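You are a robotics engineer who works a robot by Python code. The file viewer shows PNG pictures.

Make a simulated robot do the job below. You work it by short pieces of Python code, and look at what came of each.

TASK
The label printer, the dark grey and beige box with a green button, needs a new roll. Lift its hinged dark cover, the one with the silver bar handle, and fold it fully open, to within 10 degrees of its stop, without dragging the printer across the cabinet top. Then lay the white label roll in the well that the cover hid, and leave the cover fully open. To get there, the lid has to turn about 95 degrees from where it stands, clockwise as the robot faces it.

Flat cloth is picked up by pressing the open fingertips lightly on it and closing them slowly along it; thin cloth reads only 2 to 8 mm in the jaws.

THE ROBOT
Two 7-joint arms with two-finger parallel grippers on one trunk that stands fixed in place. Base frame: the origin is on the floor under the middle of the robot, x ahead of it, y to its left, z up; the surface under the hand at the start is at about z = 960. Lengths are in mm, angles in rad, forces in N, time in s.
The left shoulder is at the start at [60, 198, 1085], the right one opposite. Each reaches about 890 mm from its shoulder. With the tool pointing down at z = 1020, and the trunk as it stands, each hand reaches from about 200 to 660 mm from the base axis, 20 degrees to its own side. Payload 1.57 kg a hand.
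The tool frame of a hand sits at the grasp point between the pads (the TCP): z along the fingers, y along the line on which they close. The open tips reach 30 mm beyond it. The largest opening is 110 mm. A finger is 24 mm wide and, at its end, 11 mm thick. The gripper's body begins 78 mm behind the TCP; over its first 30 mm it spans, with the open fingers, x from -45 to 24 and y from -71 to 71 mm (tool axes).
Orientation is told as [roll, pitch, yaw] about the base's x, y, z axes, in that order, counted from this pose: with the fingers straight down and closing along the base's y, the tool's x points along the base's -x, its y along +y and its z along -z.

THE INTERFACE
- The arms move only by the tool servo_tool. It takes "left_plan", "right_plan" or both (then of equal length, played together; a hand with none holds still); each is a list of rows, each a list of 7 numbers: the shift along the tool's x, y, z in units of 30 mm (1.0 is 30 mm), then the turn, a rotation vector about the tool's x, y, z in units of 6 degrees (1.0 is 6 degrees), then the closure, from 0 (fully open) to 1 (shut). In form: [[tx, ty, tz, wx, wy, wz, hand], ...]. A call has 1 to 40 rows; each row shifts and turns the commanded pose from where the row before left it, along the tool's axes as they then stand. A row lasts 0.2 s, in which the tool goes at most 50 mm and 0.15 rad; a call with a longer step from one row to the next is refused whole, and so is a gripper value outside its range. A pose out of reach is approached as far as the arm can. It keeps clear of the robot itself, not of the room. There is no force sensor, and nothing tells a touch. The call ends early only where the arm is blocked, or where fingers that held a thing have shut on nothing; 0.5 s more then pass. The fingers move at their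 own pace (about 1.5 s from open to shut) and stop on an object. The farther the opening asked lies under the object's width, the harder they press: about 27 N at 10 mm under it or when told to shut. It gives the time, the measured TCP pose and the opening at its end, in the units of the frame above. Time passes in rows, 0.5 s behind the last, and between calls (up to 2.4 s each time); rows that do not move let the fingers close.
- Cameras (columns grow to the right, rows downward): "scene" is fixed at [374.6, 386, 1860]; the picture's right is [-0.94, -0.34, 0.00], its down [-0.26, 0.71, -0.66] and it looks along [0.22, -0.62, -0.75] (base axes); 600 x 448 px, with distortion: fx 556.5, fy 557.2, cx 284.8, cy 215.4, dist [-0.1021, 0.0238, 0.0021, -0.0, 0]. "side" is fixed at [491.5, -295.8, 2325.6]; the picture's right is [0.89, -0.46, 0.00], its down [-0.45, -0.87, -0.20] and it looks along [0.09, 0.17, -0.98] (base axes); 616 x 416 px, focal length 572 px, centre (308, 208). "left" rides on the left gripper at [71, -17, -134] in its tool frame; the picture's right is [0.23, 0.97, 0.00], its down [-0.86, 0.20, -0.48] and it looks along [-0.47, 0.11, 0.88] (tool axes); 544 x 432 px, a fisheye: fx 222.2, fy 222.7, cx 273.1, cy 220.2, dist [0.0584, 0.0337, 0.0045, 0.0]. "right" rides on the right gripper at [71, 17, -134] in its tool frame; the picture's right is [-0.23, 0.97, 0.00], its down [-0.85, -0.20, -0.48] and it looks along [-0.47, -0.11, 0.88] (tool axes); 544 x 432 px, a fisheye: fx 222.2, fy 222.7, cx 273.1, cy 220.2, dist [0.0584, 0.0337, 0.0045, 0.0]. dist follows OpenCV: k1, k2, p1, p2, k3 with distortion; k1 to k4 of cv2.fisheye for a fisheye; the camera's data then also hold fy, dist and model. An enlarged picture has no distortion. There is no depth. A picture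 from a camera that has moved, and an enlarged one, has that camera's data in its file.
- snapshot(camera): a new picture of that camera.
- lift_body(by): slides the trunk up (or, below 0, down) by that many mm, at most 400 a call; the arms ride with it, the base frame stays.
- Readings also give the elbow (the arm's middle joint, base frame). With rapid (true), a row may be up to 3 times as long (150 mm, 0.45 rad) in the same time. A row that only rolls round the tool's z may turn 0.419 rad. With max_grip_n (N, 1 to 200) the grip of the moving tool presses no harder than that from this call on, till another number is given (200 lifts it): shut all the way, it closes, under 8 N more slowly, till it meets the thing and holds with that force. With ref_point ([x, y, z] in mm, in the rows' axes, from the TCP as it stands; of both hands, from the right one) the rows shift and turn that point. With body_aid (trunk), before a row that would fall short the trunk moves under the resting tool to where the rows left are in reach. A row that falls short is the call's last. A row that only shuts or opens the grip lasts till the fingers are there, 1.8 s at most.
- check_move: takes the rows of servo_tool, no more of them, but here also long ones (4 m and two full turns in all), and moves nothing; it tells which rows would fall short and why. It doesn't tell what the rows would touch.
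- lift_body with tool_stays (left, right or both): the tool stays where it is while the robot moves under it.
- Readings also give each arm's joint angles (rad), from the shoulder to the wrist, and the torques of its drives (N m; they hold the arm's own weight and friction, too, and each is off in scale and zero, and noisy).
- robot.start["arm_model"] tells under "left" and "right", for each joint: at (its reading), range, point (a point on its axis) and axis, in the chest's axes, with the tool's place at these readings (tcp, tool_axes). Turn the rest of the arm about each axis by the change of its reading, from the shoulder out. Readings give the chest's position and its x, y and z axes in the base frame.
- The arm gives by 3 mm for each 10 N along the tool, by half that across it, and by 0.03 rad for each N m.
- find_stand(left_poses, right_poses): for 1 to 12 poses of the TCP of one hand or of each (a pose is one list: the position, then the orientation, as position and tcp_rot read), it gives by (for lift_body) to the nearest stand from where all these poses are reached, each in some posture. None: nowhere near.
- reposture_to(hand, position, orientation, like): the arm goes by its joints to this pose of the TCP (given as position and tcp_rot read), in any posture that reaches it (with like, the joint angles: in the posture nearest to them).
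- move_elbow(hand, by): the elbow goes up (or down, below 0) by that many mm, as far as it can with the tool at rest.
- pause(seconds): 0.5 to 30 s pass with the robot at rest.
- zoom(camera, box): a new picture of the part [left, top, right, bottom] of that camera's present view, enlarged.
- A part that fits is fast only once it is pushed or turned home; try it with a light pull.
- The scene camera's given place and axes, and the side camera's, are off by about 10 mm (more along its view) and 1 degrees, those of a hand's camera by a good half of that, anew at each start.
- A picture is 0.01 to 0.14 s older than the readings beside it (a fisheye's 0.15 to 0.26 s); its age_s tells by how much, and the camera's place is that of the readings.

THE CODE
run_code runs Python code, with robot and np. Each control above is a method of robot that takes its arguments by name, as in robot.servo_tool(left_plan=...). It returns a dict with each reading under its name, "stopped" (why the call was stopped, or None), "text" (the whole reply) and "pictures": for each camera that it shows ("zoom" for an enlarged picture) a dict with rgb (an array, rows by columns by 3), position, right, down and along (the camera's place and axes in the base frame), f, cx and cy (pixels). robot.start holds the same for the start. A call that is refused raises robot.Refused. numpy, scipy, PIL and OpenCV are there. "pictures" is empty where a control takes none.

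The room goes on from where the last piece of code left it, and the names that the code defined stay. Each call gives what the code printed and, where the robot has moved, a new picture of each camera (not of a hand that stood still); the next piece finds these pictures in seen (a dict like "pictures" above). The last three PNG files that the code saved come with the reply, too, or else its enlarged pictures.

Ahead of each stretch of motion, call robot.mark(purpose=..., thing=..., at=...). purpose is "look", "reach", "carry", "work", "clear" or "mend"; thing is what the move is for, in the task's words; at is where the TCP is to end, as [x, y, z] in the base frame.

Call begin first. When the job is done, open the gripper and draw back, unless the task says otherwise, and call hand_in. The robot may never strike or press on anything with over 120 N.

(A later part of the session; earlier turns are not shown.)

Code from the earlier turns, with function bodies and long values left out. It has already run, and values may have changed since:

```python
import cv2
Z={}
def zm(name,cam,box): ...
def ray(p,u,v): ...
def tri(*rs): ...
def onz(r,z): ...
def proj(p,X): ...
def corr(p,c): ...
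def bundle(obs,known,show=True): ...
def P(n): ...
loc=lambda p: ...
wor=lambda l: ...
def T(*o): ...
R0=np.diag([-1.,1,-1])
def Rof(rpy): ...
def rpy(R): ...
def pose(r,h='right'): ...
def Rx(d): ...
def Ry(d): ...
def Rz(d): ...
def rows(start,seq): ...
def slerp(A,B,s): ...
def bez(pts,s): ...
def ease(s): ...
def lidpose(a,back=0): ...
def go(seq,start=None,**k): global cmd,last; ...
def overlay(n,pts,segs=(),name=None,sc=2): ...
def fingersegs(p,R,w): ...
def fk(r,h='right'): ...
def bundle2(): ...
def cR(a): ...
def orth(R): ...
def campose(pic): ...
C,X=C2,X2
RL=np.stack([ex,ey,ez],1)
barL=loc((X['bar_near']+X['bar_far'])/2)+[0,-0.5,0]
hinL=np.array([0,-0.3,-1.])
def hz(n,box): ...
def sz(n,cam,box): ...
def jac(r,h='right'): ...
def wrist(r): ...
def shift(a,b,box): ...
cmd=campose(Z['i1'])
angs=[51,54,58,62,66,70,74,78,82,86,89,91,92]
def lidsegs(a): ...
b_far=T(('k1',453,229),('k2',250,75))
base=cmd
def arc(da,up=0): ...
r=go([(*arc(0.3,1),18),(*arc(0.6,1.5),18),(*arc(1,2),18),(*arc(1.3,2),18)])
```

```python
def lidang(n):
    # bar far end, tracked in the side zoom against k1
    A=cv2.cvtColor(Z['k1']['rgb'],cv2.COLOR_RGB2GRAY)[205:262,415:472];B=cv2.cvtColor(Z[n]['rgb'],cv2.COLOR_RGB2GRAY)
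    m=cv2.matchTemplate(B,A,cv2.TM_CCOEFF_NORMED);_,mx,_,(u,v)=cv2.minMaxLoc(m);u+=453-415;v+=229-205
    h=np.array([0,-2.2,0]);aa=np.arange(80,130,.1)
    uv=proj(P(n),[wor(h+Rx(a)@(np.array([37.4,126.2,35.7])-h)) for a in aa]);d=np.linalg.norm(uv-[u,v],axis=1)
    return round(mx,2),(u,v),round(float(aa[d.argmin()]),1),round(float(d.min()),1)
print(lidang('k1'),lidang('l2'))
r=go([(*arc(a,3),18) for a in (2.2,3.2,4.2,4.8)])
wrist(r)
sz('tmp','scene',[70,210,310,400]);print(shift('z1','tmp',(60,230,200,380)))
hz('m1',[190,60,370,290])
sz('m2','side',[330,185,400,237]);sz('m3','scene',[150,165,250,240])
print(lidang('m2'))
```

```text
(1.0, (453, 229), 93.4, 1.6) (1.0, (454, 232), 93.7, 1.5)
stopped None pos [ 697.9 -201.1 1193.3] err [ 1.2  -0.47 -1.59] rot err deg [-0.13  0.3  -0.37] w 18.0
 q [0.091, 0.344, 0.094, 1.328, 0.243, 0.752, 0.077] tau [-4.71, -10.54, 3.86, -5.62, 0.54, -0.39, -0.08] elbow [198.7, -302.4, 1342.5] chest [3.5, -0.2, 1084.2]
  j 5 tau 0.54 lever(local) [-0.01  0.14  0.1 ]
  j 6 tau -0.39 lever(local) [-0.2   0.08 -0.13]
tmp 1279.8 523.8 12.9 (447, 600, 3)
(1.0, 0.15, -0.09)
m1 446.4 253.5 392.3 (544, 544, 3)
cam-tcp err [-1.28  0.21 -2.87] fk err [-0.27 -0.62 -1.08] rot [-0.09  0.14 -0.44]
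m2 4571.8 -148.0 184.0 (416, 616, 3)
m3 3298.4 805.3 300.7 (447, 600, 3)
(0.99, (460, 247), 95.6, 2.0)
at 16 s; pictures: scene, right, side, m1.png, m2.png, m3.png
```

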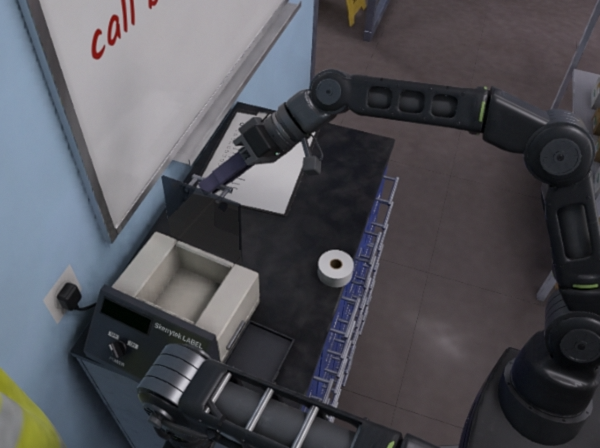

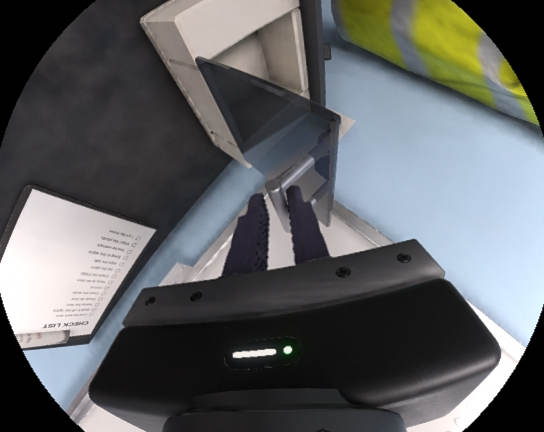

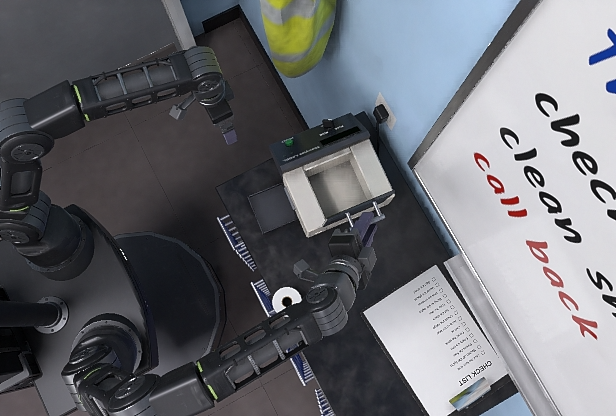

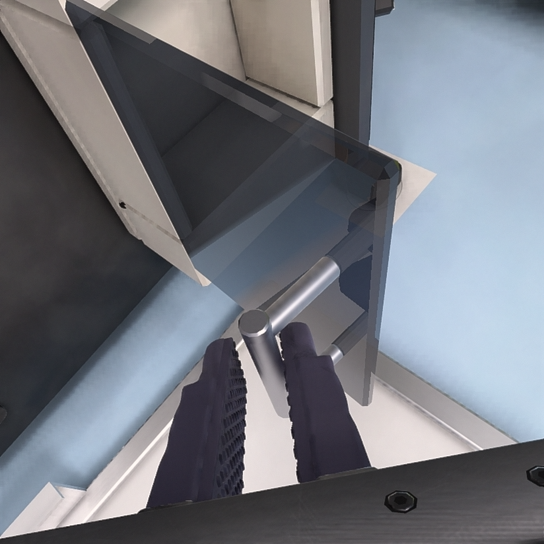

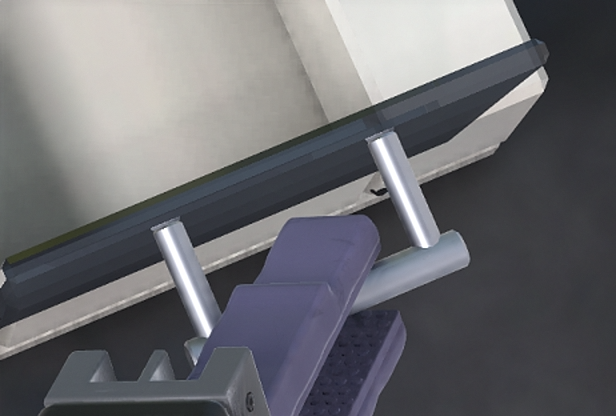

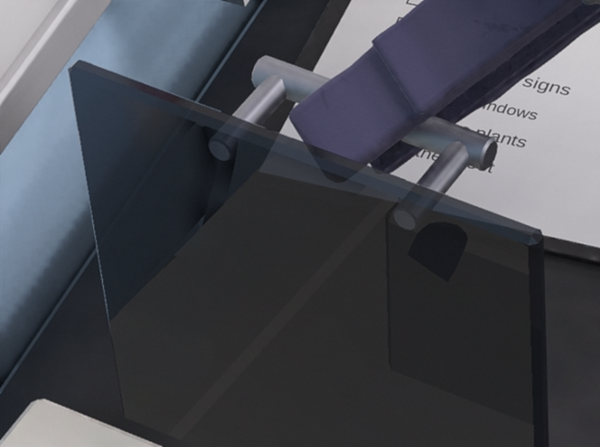

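```python
a=4.8;prev=95.6;t5=r['right_joint torques'][4]
for i,st in enumerate((3.0,2.5,2.5,2.5)):
    r=go([(*arc(a+st/2,3),18),(*arc(a+st,3),18)]);a+=st
    sz('tmp','scene',[70,210,310,400]);sh=shift('z1','tmp',(60,230,200,380))
    sz('n2','side',[330,185,400,237]);la=lidang('n2')
    t=r['right_joint torques'][4];print('>>',a,la,sh,t)
    if la[2]-prev<st-0.6 or t<t5-0.45 or max(abs(sh[1]),abs(sh[2]))>0.6: print('stop found');break
    prev=la[2];t5=t
hz('n1',[190,60,370,290]);sz('n3','scene',[90,150,290,340])
```

```text
stopped None pos [ 698.1 -203.3 1191.6] err [ 2.07  4.12 -0.07] rot err deg [0.27 0.08 0.16] w 19.2
 q [0.148, 0.342, 0.126, 1.346, 0.335, 0.747, 0.007] tau [-2.02, -10.91, 2.11, -5.03, -0.54, -0.25, -0.1] elbow [197.4, -305.8, 1342.9] chest [2.8, 0.2, 1084.4]
tmp 1279.8 523.8 12.9 (447, 600, 3)
n2 4571.8 -148.0 184.0 (416, 616, 3)
>> 7.8 (0.99, (463, 256), 96.6, 1.8) (1.0, 0.13, -0.1) -0.54
stop found
n1 446.4 253.5 392.3 (544, 544, 3)
cam-tcp err [ 0.14  3.42 -1.08] fk err [-1.65  3.71  0.3 ] rot [ 0.14 -0.    0.06]
n3 1289.8 523.4 154.0 (447, 600, 3)
at 17 s; pictures: scene, right, side, n2.png, n1.png, n3.png
```

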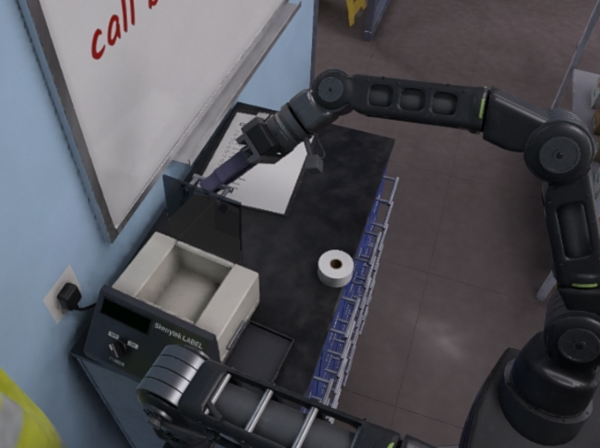

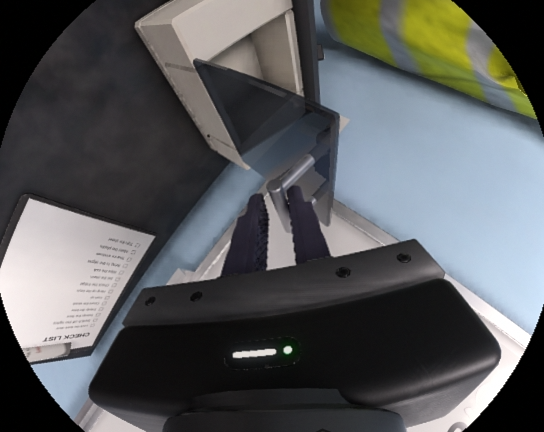

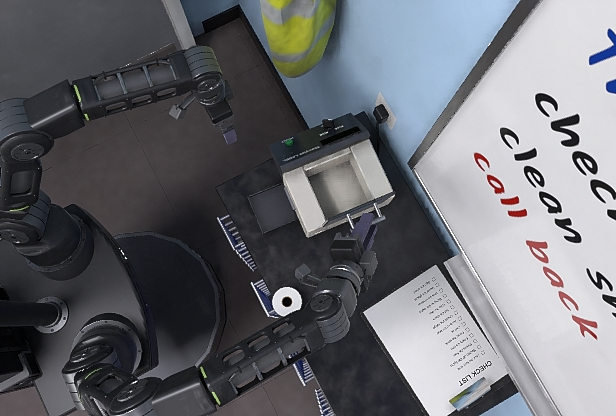

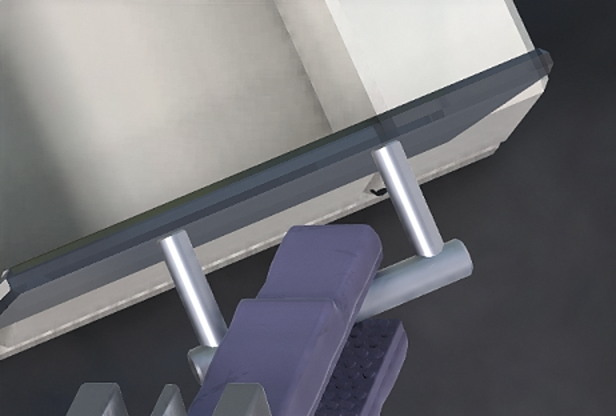

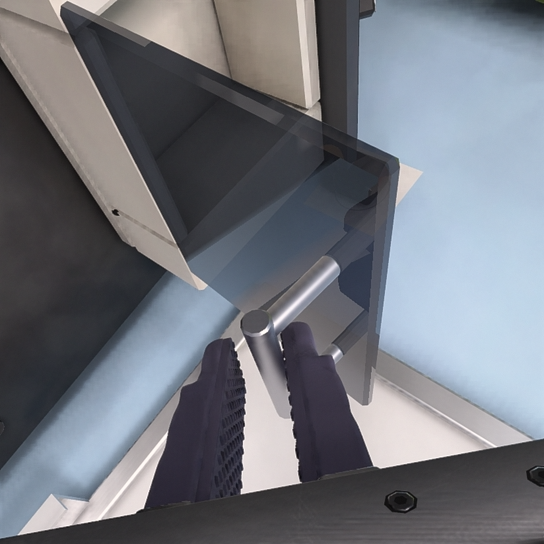

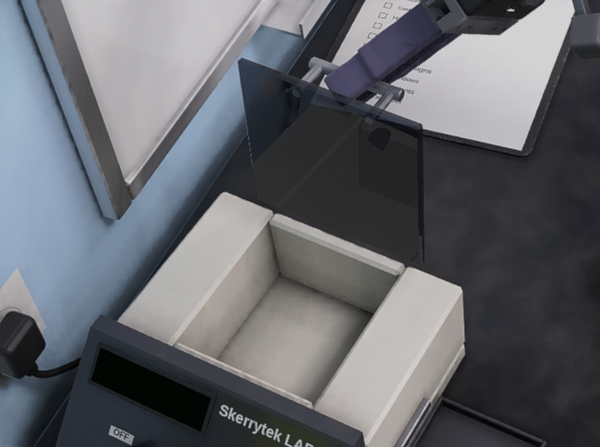

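```python
def boxpts(x,y,z,st=6):
    g=[np.linspace(a,b,max(2,int(abs(b-a)/st)+2)) for a,b in (x,y,z)]
    return np.stack(np.meshgrid(*g),-1).reshape(-1,3)
def handpts(w):
    d={'body':np.vstack([boxpts((-24,24),(-66,66),(-135,-78)),boxpts((-45,-24),(-20,20),(-130,-85)),boxpts((-43,43),(-43,43),(-260,-135),10),boxpts((50,100),(-5,40),(-165,-115))])}
    f=[]
    for s in (-1,1):
        f+=[boxpts((-12,12),(s*w/2,s*(w/2+11)),(8,30),3),boxpts((-12,12),(s*w/2,s*(w/2+17)),(-78,8),4)]
    d['fingers']=np.vstack(f);return d
def sdbox(p,lo,hi):
    q=np.maximum(np.array(lo)-p,p-np.array(hi));return np.linalg.norm(np.maximum(q,0),axis=1)+np.minimum(q.max(1),0)
H=np.array([0,-2.2,0])
def clear(p,R,w,roll=None):
    d=handpts(w)
    if roll is not None: d['roll']=roll
    out={}
    for k,v in d.items():
        L=loc(p+v@R.T);M=H+(L-H)@Rx(96.6)
        o={'near':sdbox(L,(-110,0,-104),(-58,145,-3)),'far':sdbox(L,(57,0,-104),(110,145,-3)),'back':sdbox(L,(-58,0,-104),(58,8,-3)),'front':sdbox(L,(-58,131,-104),(58,145,-3)),
           'panel':sdbox(L,(-114,145,-104),(114,225,16)),'lid':sdbox(M,(-74,0,-2.5),(74,144,2.5)),'table':L[:,2]+103,
           'bar':np.hypot(np.maximum(abs(M[:,0])-37,0),np.hypot(M[:,1]-126.2,M[:,2]-35.7))-5,
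           'post':np.hypot(np.maximum(abs(M[:,2]-18)-18,0),np.hypot(M[:,1]-126.2,abs(M[:,0])-30))-4}
        n=min(o,key=lambda a:o[a].min());out[k]=(n,round(float(o[n].min()),1))
    return out
Rr=RL@Rz(-4)@Ry(-26)@R0
rollc=X['roll']-[0,0,10]
gr=rollc-19.5*Rr[:,2]
pre=gr-62*Rr[:,2]
p0_,R0_=cmd
out1=[(p0_+R0_@[0,4,0],R0_,21),(p0_+R0_@[0,7,-5],R0_,21),(p0_+R0_@[0,7,-18],R0_,21),(p0_+R0_@[0,6,-38],R0_,21)]
q0=out1[-1][0];N=13
tr=[]
for s in np.arange(1,N+1)/N:
    u=1-(1-s)**1.6
    tr.append((bez([q0,q0-70*R0_[:,2],pre-75*Rr[:,2]+[30,-10,0],pre],u),slerp(R0_,Rr,ease(s*1.1)),21+75*ease((s-.05)*1.5)))
for q,Q,w in out1+tr: print(q,round(w),clear(q,Q,w))
print(np.abs(np.array(rows(cmd,out1+tr))).max(0))
pl=wor([-2,70.5,-77+18.5])-19.5*Rr[:,2]
print('place',pl,clear(pl,Rr,68),clear(pl,Rr,77))
print(robot.check_move(right_plan=rows(cmd,out1+tr+[(gr,Rr,96),(gr+[10,30,90],Rr,96),(pl+[-140,5,100],Rr,96),(pl+[-70,5,100],Rr,96),(pl+[-12,0,95],Rr,96),(pl+[0,0,50],Rr,96),(pl,Rr,96)]))['text'])
sz('o1','side',[270,195,400,300]);p,R=campose(Z['n1'])
cs=[p+R@v for v in np.array([[-24,-66,-78],[-24,66,-78],[-24,66,-135],[-24,-66,-135],[-24,-66,-78]])]
overlay('o1',[],list(zip(cs,cs[1:]))+fingersegs(p,R,19))
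```

```text
[ 696.3 -204.4 1194.3] 21 {'body': ('lid', 62.8), 'fingers': ('bar', 2.8)}
[ 693.2 -204.5 1199.3] 21 {'body': ('lid', 66.8), 'fingers': ('bar', 5.2)}
[ 684.6 -210.5 1206.9] 21 {'body': ('lid', 77.9), 'fingers': ('bar', 5.2)}
[ 671.2 -220.4 1218.1] 21 {'body': ('lid', 95.9), 'fingers': ('bar', 9.3)}
[ 649.4 -230.5 1225.6] 21 {'body': ('lid', 115.1), 'fingers': ('bar', 20.4)}
[ 621.3 -237.4 1220.6] 26 {'body': ('lid', 128.6), 'fingers': ('bar', 36.1)}
[ 590.4 -241.8 1207. ] 35 {'body': ('lid', 138.1), 'fingers': ('bar', 50.7)}
[ 559.8 -244.5 1188.2] 46 {'body': ('lid', 141.9), 'fingers': ('lid', 69.5)}
[ 531.6 -245.7 1166.7] 59 {'body': ('lid', 146.6), 'fingers': ('lid', 88.4)}
[ 507.2 -246.1 1144.6] 71 {'body': ('lid', 154.5), 'fingers': ('lid', 107.4)}
[ 487.4 -245.9 1123.4] 83 {'body': ('lid', 164.2), 'fingers': ('near', 116.0)}
[ 472.4 -245.3 1104.1] 91 {'body': ('lid', 174.0), 'fingers': ('table', 101.4)}
[ 462.2 -244.6 1087.5] 96 {'body': ('table', 177.4), 'fingers': ('table', 88.3)}
[ 456.  -243.9 1073.8] 96 {'body': ('table', 168.6), 'fingers': ('table', 77.9)}
[ 453.  -243.3 1063.3] 96 {'body': ('table', 161.1), 'fingers': ('table', 69.5)}
[ 452.1 -242.9 1056.1] 96 {'body': ('table', 154.6), 'fingers': ('table', 62.9)}
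[ 452.1 -242.6 1052.7] 96 {'body': ('table', 151.2), 'fingers': ('table', 59.5)}
[1.1 0.5 0.8 0.8 0.2 0.4 0.8]
place [ 707.1  -71.6 1023. ] {'body': ('panel', 4.9), 'fingers': ('front', 6.8)} {'body': ('panel', 4.9), 'fingers': ('front', 2.4)}
every row is in reach
o1 2264.1 201.0 51.5 (416, 616, 3)
at 17 s; pictures: scene, side, o1.png, o_o1.png
```

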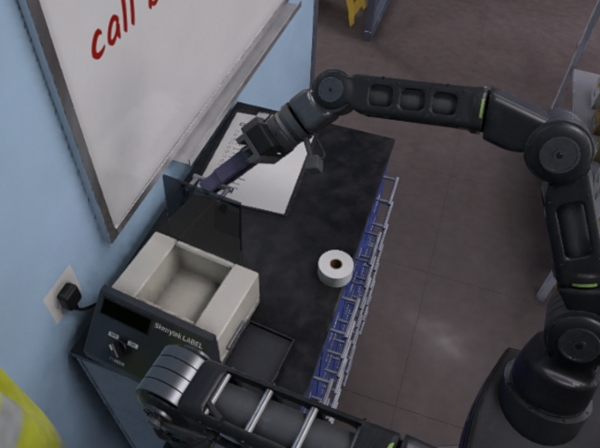

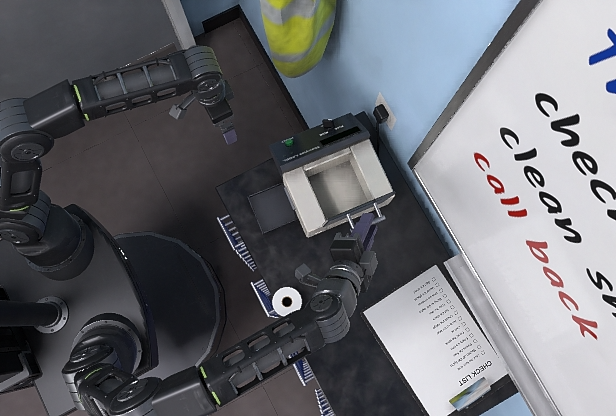

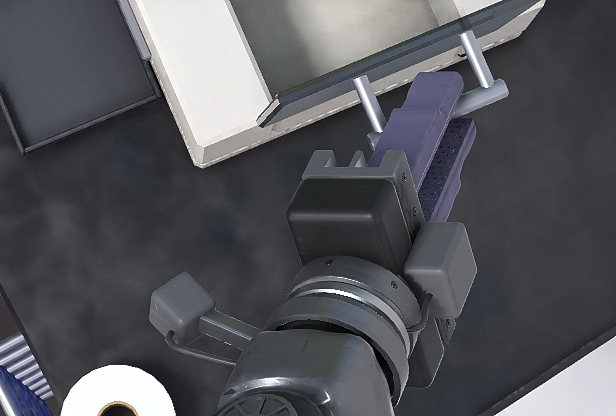

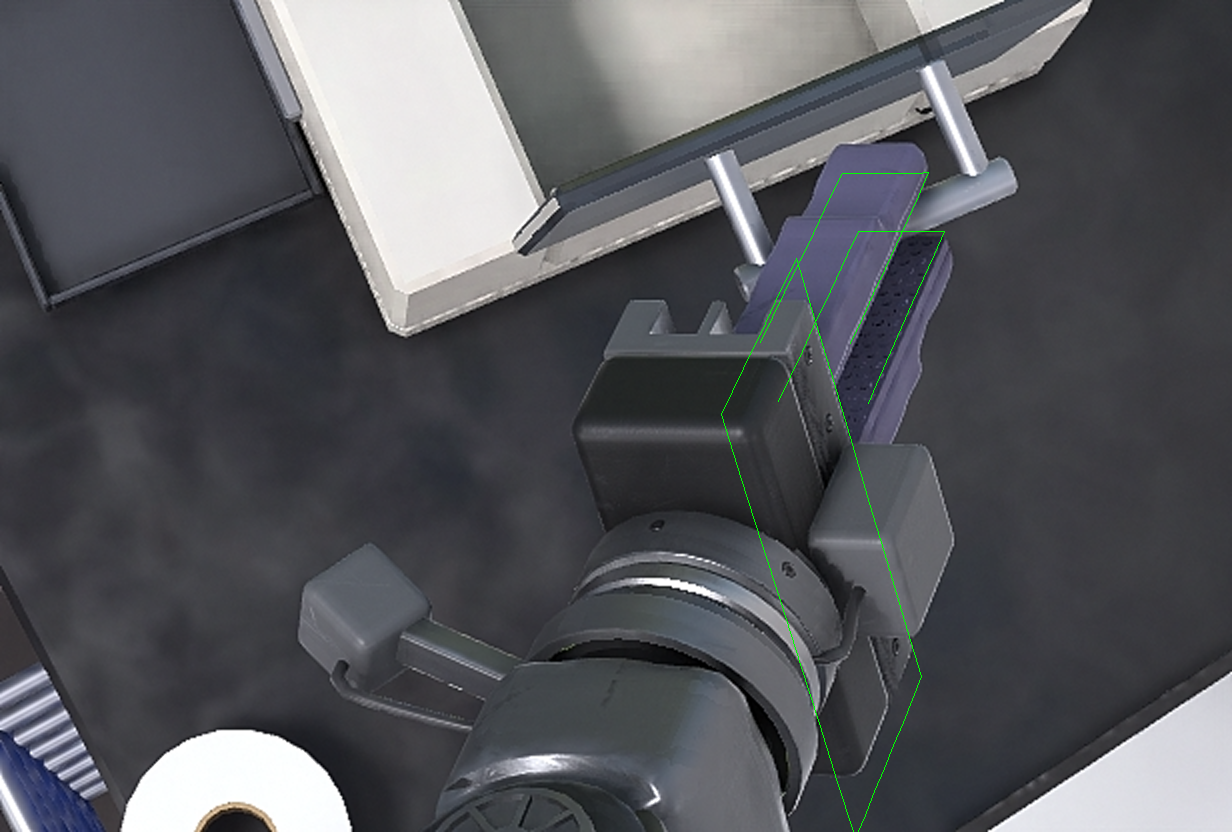

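```python
Rr=RL@Rz(-1)@Ry(-26)@R0
gr=rollc-19.5*Rr[:,2];pre=gr-50*Rr[:,2]
tr=[]
for s in np.arange(1,N+1)/N:
    u=0.5*(1-(1-s)**1.6)+0.5*ease(s)
    tr.append((bez([q0,q0-55*R0_[:,2],pre-75*Rr[:,2]+[40,-10,0],pre],u),slerp(R0_,Rr,ease(s*1.1)),21+73*ease((s-.1)*1.5)))
print([clear(*t)['fingers'] for t in tr])
robot.mark(purpose='clear',thing='silver bar handle of the cover',at=[float(v) for v in q0])
r=go(out1)
sz('p2','side',[330,185,400,237]);print(lidang('p2'))
if r['stopped'] is None and lidang('p2')[2]>94:
    robot.mark(purpose='reach',thing='white label roll',at=[float(v) for v in gr])
    r=go(tr)
    hz('p1',[170,110,390,290]);sz('p3','scene',[280,200,400,300])
    ring=[X['roll']+[33.8*np.cos(a),33.8*np.sin(a),0] for a in np.linspace(0,6.283,25)]
    overlay('p1',ring+[X['roll']],fingersegs(*campose(Z['p1']),r['right_grip_width']))
```

```text
[('bar', 14.1), ('bar', 17.9), ('bar', 27.4), ('bar', 37.9), ('lid', 60.6), ('lid', 79.5), ('lid', 101.3), ('near', 104.9), ('table', 87.4), ('table', 72.0), ('table', 60.3), ('table', 52.1), ('table', 48.7)]
stopped None pos [ 670.7 -221.5 1215.1] err [-0.55 -1.06 -2.95] rot err deg [ 0.18  0.41 -0.03] w 21.6
 q [0.166, 0.257, 0.119, 1.374, 0.34, 0.81, 0.014] tau [-5.21, -10.24, 4.37, -5.9, 0.76, -0.32, -0.01] elbow [172.2, -310.8, 1349.8] chest [2.0, -1.1, 1084.4]
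p2 4571.8 -148.0 184.0 (416, 616, 3)
(0.99, (463, 256), 96.6, 1.8)
stopped None pos [ 455.6 -245.7 1040.5] err [-1.45 -0.6  -1.42] rot err deg [ 0.1   0.38 -0.13] w 94.5
 q [0.171, -0.182, 0.241, 2.26, -0.572, 0.693, 0.492] tau [-3.09, -4.5, 3.35, -5.15, -0.14, -0.32, -0.12] elbow [38.5, -292.5, 1381.1] chest [1.5, -0.9, 1084.4]
p1 478.3 252.3 325.6 (544, 544, 3)
cam-tcp err [-1.67 -0.44 -1.67] fk err [-2.78 -1.54 -0.8 ] rot [ 0.09  0.13 -0.13]
p3 2475.2 52.7 69.0 (447, 600, 3)
at 21 s; pictures: scene, right, side, p1.png, p3.png, o_p1.png
```

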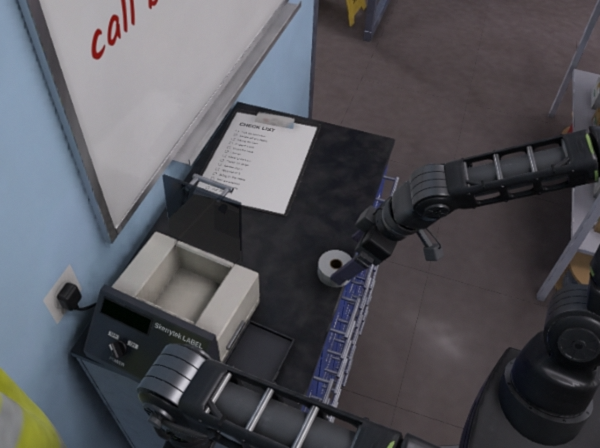

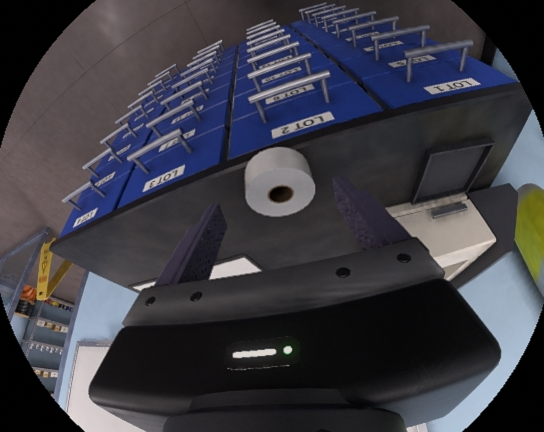

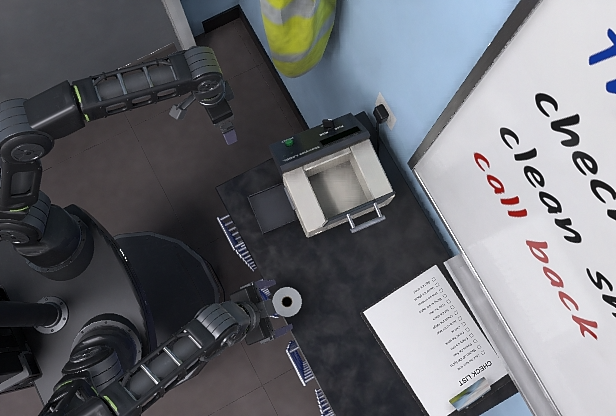

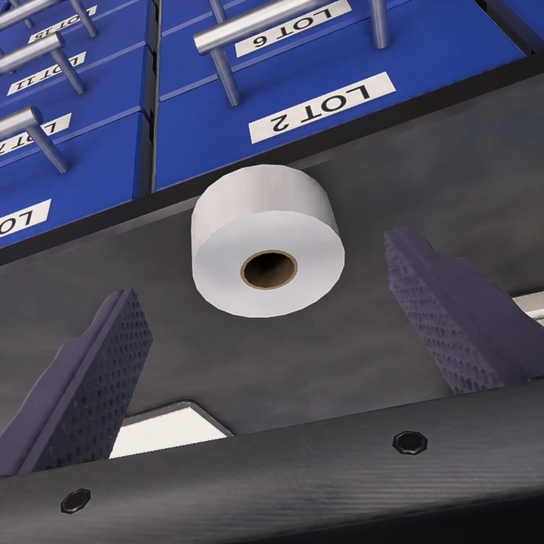

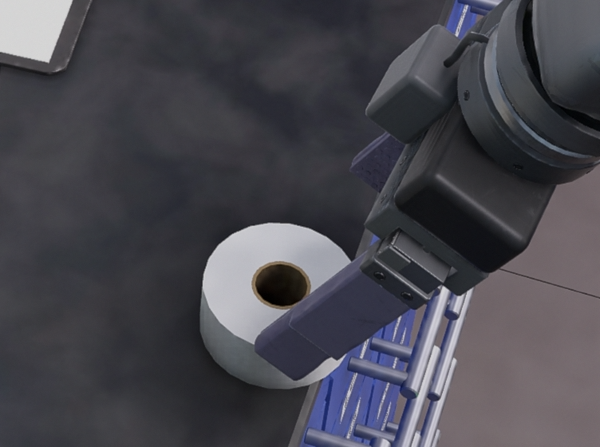

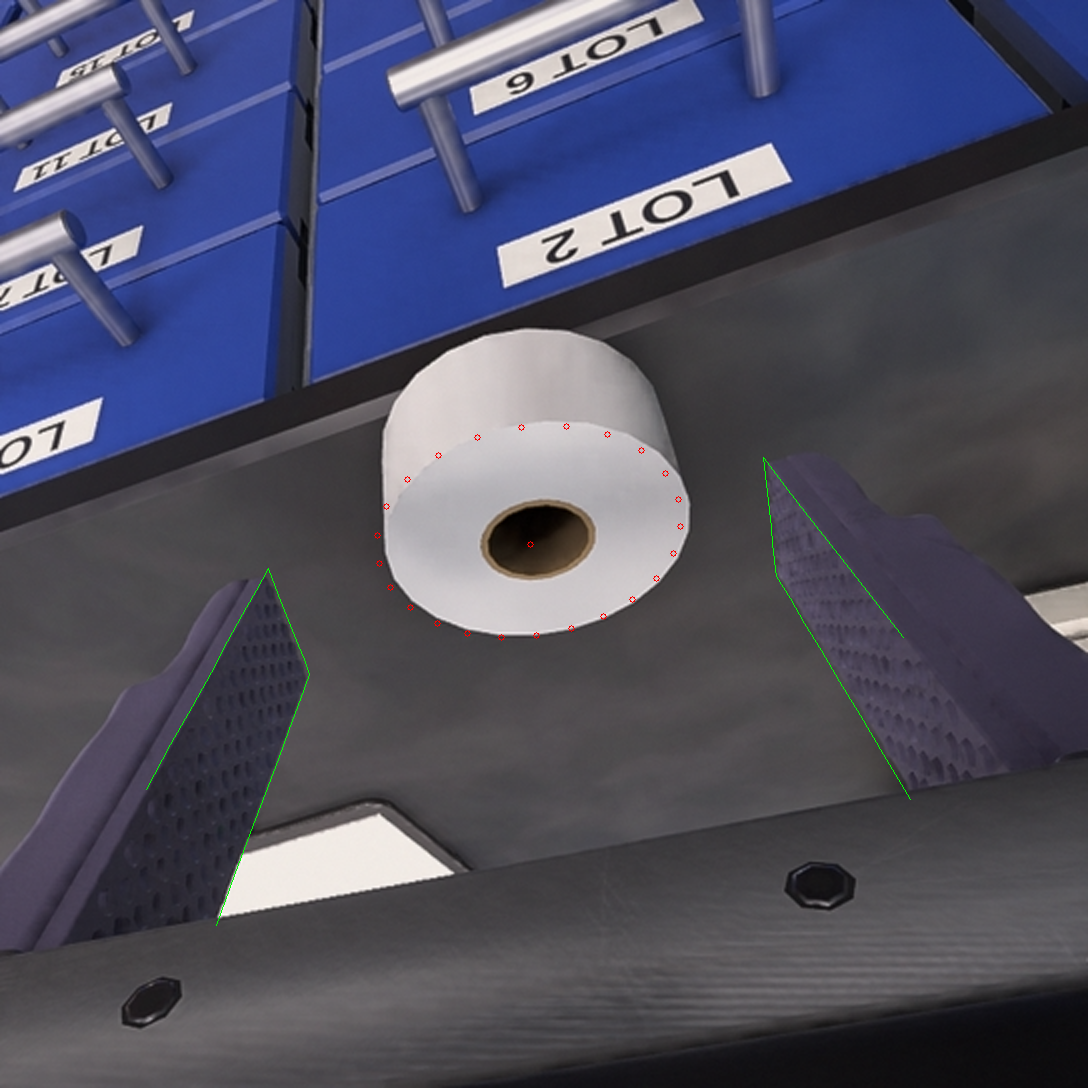

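```python
rc=onz(ray(P('p1'),269,269.5),X['roll'][2]);print(rc,T(('p1',269,269.5),('d3',291.5,218)))
for h in (26,28,30):
    c=np.array([rc+[33.8*np.cos(a),33.8*np.sin(a),-h] for a in np.linspace(0,6.28,100)]);print(h,proj(P('p1'),c)[:,1].min())
cmd=(campose(Z['p1'])[0],cmd[1])
gr=rc-[0,0,10]-19.5*Rr[:,2]
seq=[(cmd[0]+(gr-cmd[0])*s,Rr,w) for s,w in ((.15,94),(.5,90),(.85,86),(1,83))]+[(gr,Rr,0)]
r=go(seq,max_grip_n=20)
hz('q1',[170,110,390,290]);sz('q3','scene',[280,200,400,300]);sz('q2','side',[245,265,335,335])
```

```text
[ 486.7 -246.3  989.5] (array([ 487.1, -247.4,  989.3]), array([-212.3, -125.4,  -74.7]), array([1., 1.]))
26 168.15832034034636
28 165.26102609505682
30 162.39740748470732
stopped None pos [ 478.3 -244.3  998. ] err [0.14 1.04 1.02] rot err deg [ 0.31  0.41 -0.15] w 65.1
 q [0.208, -0.045, 0.243, 2.257, -0.71, 0.583, 0.609] tau [-3.43, -6.9, 3.68, -4.85, -0.28, -0.44, -0.11] elbow [82.8, -303.5, 1377.9] chest [1.6, -1.0, 1084.4]
q1 478.3 252.3 325.6 (544, 544, 3)
cam-tcp err [-0.58 -1.01  1.99] fk err [-1.71 -1.14  2.21] rot [ 0.23  0.1  -0.19]
q3 2475.2 52.7 69.0 (447, 600, 3)
q2 3396.2 415.0 -338.7 (416, 616, 3)
at 24 s; pictures: scene, right, side, q1.png, q3.png, q2.png
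```

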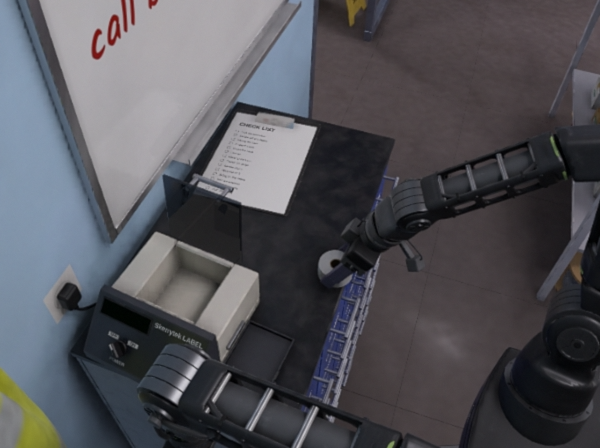

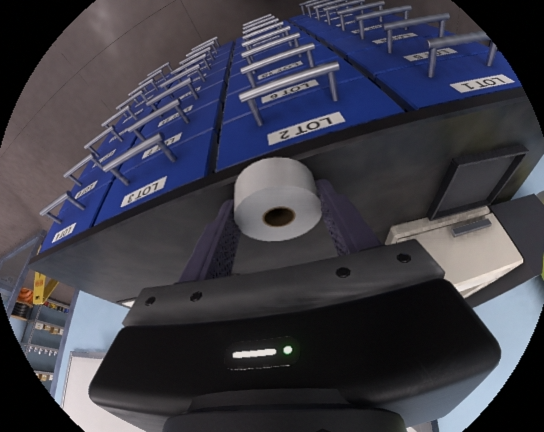

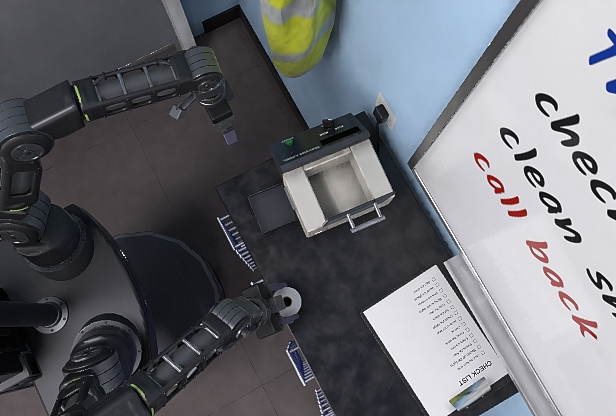

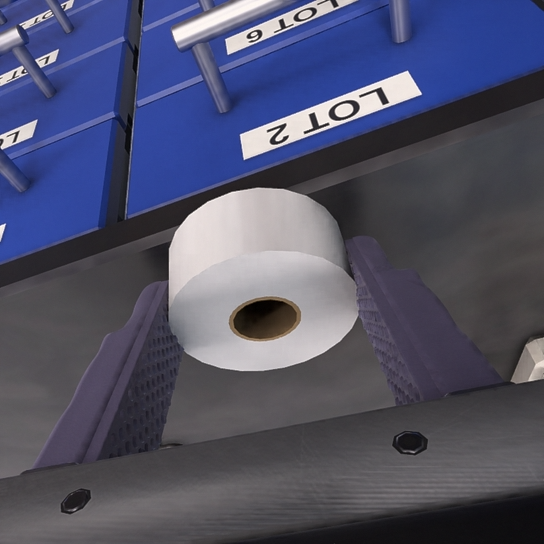

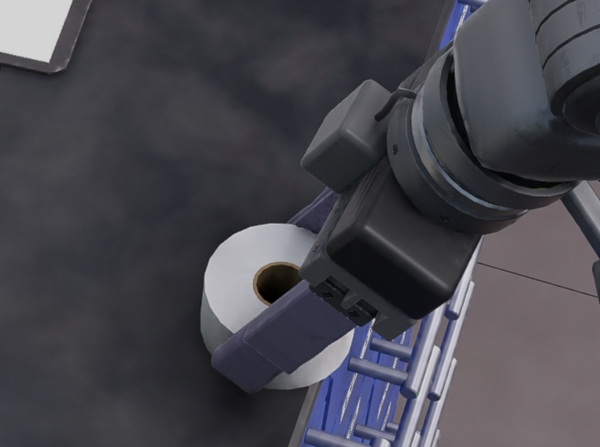

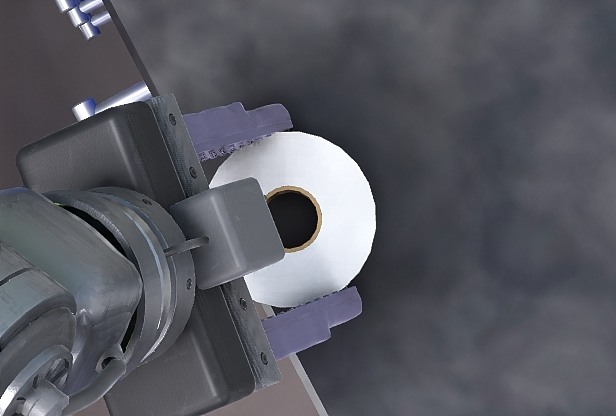

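```python
tp,tR=campose(Z['q1'])
rtop=onz(ray(P('q1'),265,318.5),989.4);rb=rtop-[0,0,28.3]
off=rb-tp;print('roll bottom from tcp',RL.T@off)
rollT=np.array([Rr.T@(off+[34*np.cos(a),34*np.sin(a),z]) for a in np.linspace(0,6.28,36) for z in (0,14,28)])
cmd=(tp,Rr)
l0=loc(rb);N=18
ctrl=[l0,l0+[0,0,110],[-235,55,45],[-140,74,45],[-50,70,38],[-3,70,16]]
seq=[(wor(bez(ctrl,ease(s)))-off,Rr,0) for s in np.arange(1,N+1)/N]
cl=[clear(q,Q,66,rollT) for q,Q,w in seq]
for (q,Q,w),c in zip(seq,cl): print(loc(q+off),c)
ck=robot.check_move(right_plan=rows(cmd,seq))['text'];print(ck,np.abs(np.array(rows(cmd,seq))).max(0))
if 'every row is in reach' in ck and min(v[1] for c in cl[2:] for v in c.values())>12:
    robot.mark(purpose='carry',thing='white label roll',at=[float(v) for v in wor([-1,70,-77])-off])
    r=go(seq)
    hz('s1',[150,60,390,290]);sz('s3','scene',[110,215,270,345]);sz('s2','side',[285,140,405,240])
```

```text
roll bottom from tcp [ 10.9  -0.2 -37.9]
[-211.1 -125.2  -98.1] {'body': ('table', 102.3), 'fingers': ('table', 10.6), 'roll': ('table', 4.9)}
[-211.3 -123.4  -84.9] {'body': ('table', 115.5), 'fingers': ('table', 23.8), 'roll': ('table', 18.1)}
[-211.9 -116.8  -66. ] {'body': ('table', 134.4), 'fingers': ('table', 42.6), 'roll': ('table', 37.0)}
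[-212.4 -102.9  -44.3] {'body': ('near', 151.2), 'fingers': ('table', 64.3), 'roll': ('table', 58.7)}
[-211.6  -81.2  -22.6] {'body': ('lid', 151.3), 'fingers': ('table', 86.1), 'roll': ('table', 80.4)}
[-207.9  -53.5   -2.9] {'body': ('lid', 141.9), 'fingers': ('near', 86.2), 'roll': ('near', 77.6)}
[-199.4  -23.3   13.1] {'body': ('lid', 133.0), 'fingers': ('near', 82.2), 'roll': ('near', 60.6)}
[-185.     5.6   24.9] {'body': ('lid', 119.9), 'fingers': ('near', 75.4), 'roll': ('near', 49.7)}
[-164.7   29.9   32.5] {'body': ('lid', 104.4), 'fingers': ('near', 65.9), 'roll': ('near', 41.1)}
[-139.7   48.    36.2] {'body': ('lid', 89.7), 'fingers': ('lid', 54.3), 'roll': ('near', 39.2)}
[-112.2   59.7   36.7] {'body': ('lid', 64.5), 'fingers': ('lid', 33.4), 'roll': ('near', 39.7)}
[-84.7  66.2  35. ] {'body': ('lid', 40.1), 'fingers': ('lid', 25.2), 'roll': ('lid', 36.7)}
[-59.6  69.   31.7] {'body': ('lid', 23.0), 'fingers': ('lid', 25.6), 'roll': ('near', 34.7)}
[-38.6  70.   27.6] {'body': ('lid', 20.4), 'fingers': ('lid', 25.9), 'roll': ('near', 30.6)}
[-22.6  70.1  23.4] {'body': ('lid', 19.4), 'fingers': ('lid', 25.6), 'roll': ('near', 26.4)}
[-11.5  70.   19.6] {'body': ('lid', 18.5), 'fingers': ('lid', 25.1), 'roll': ('near', 25.8)}
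[-5.1 70.  17. ] {'body': ('lid', 18.0), 'fingers': ('lid', 24.7), 'roll': ('near', 27.5)}
[-3. 70. 16.] {'body': ('lid', 17.8), 'fingers': ('lid', 24.6), 'roll': ('near', 28.3)}
every row is in reach [0.8 1.  0.7 0.  0.  0.  1. ]
stopped None pos [ 706.8  -71.8 1114.2] err [ 3.14  0.4  -3.68] rot err deg [ 0.19  0.31 -0.2 ] w 65.1
 q [-0.176, 0.817, 0.438, 0.911, -0.89, 1.285, 0.672] tau [-6.68, -13.2, 4.53, -4.76, -0.64, -0.3, -0.14] elbow [299.7, -205.4, 1281.8] chest [2.7, 1.4, 1085.4]
s1 399.7 280.0 383.7 (544, 544, 3)
cam-tcp err [ 1.81  0.54 -4.1 ] fk err [-0.38  2.22 -1.95] rot [ 0.19  0.14 -0.18]
s3 1887.9 625.9 1.7 (447, 600, 3)
s2 2377.3 154.1 282.9 (416, 616, 3)
at 27 s; pictures: scene, right, side, s1.png, s3.png, s2.png
```

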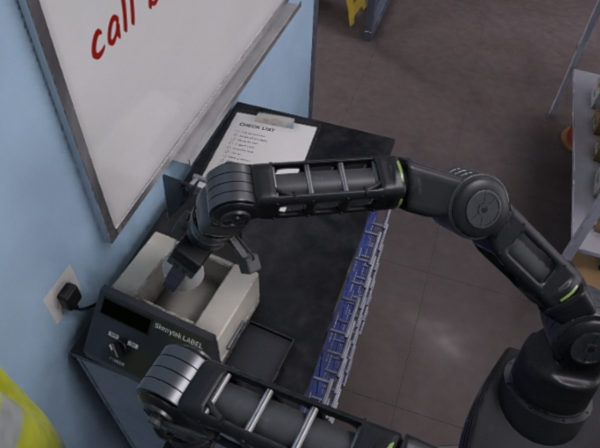

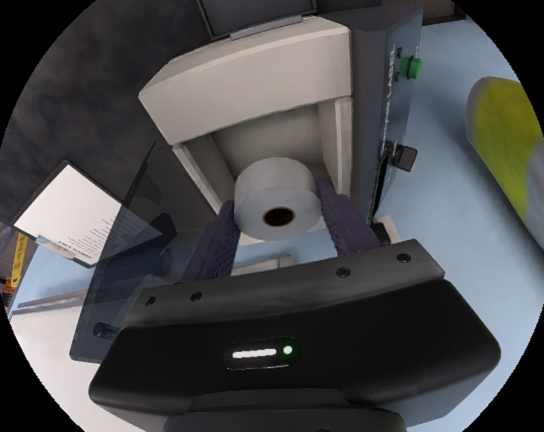

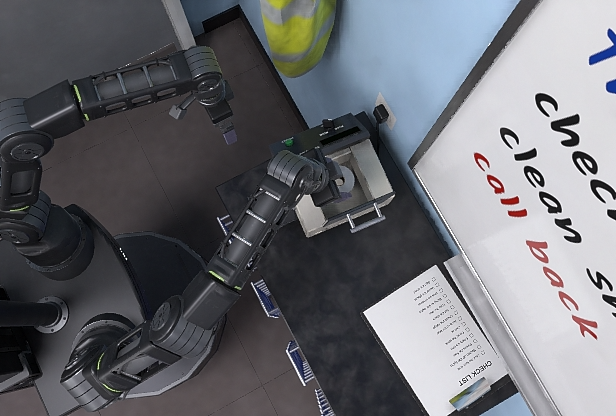

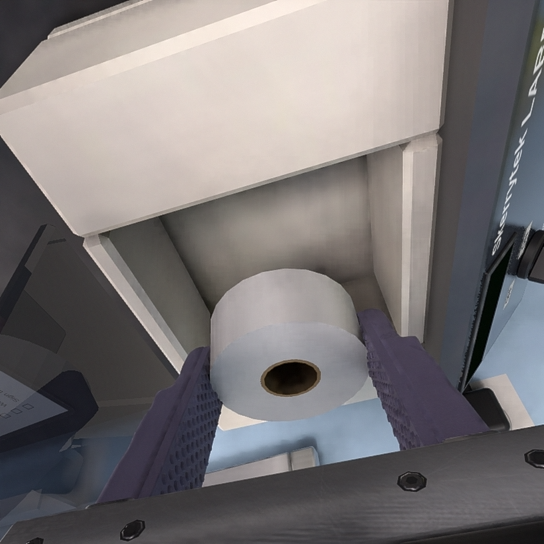

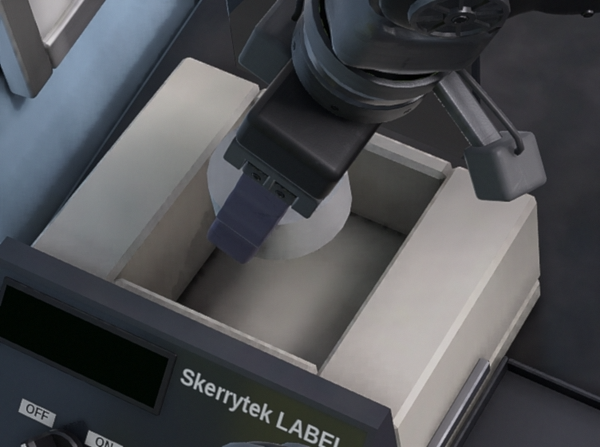

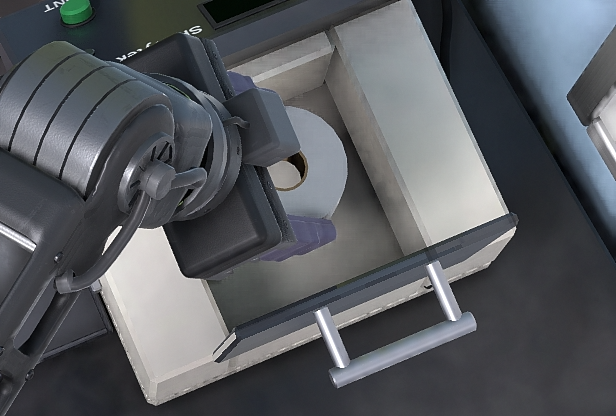

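```python
def onplane(r,i,val):
    o,d=r;o=loc(o);d=d@RL;return o+d*(val-o[i])/d[i]
print('back rim inner',onplane(ray(P('s1'),103,236),0,-57),onplane(ray(P('s1'),103,236),2,-7))
print('front rim inner',onplane(ray(P('s1'),402,152),0,-57),onplane(ray(P('s1'),402,152),2,-7))
print('floor far front',T(('s1',372,273),('j2',325.5,41.5),('j1',264.5,68.5)))
print('floor back edge',onplane(ray(P('s1'),162,220),1,8.5),onplane(ray(P('s3'),405,234),1,8.5),onplane(ray(P('j3'),280,273.5),1,8.5))
print('floor far edge',onplane(ray(P('s3'),180,298),0,56.5),onplane(ray(P('s1'),345,281),0,56.5))
def wellsegs(zf,x=(-57.5,56.5),y=(8.5,131)):
    s=[]
    for z in (-7,zf):
        c=[wor([a,b,z]) for a,b in ((x[0],y[0]),(x[1],y[0]),(x[1],y[1]),(x[0],y[1]),(x[0],y[0]))];s+=list(zip(c,c[1:]))
    return s
tp,tR=campose(Z['s1']);print('roll bottom',loc(tp+off))
overlay('s1',tp+rollT@tR.T,wellsegs(-77));overlay('s3',tp+rollT@tR.T,wellsegs(-77));overlay('s2',tp+rollT@tR.T,wellsegs(-77))
```

```text
back rim inner [-57.    9.  -10.4] [-58.8  10.8  -7. ]
front rim inner [-57.  130.9  -8.5] [-57.8 130.4  -7. ]
floor far front (array([782.4, -18.4, 984.1]), array([ 59.2, 131.4, -80. ]), array([0.4, 1.9, 1.6]))
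floor back edge [-15.9   8.5 -87. ] [-30.8   8.5 -77.9] [ 57.    8.5 -76.3]
floor far edge [ 56.5  98.2 -75. ] [ 56.5 111.2 -75.5]
roll bottom [-1.2 70.5 11.9]
at 27 s; pictures: o_s1.png, o_s3.png, o_s2.png
```

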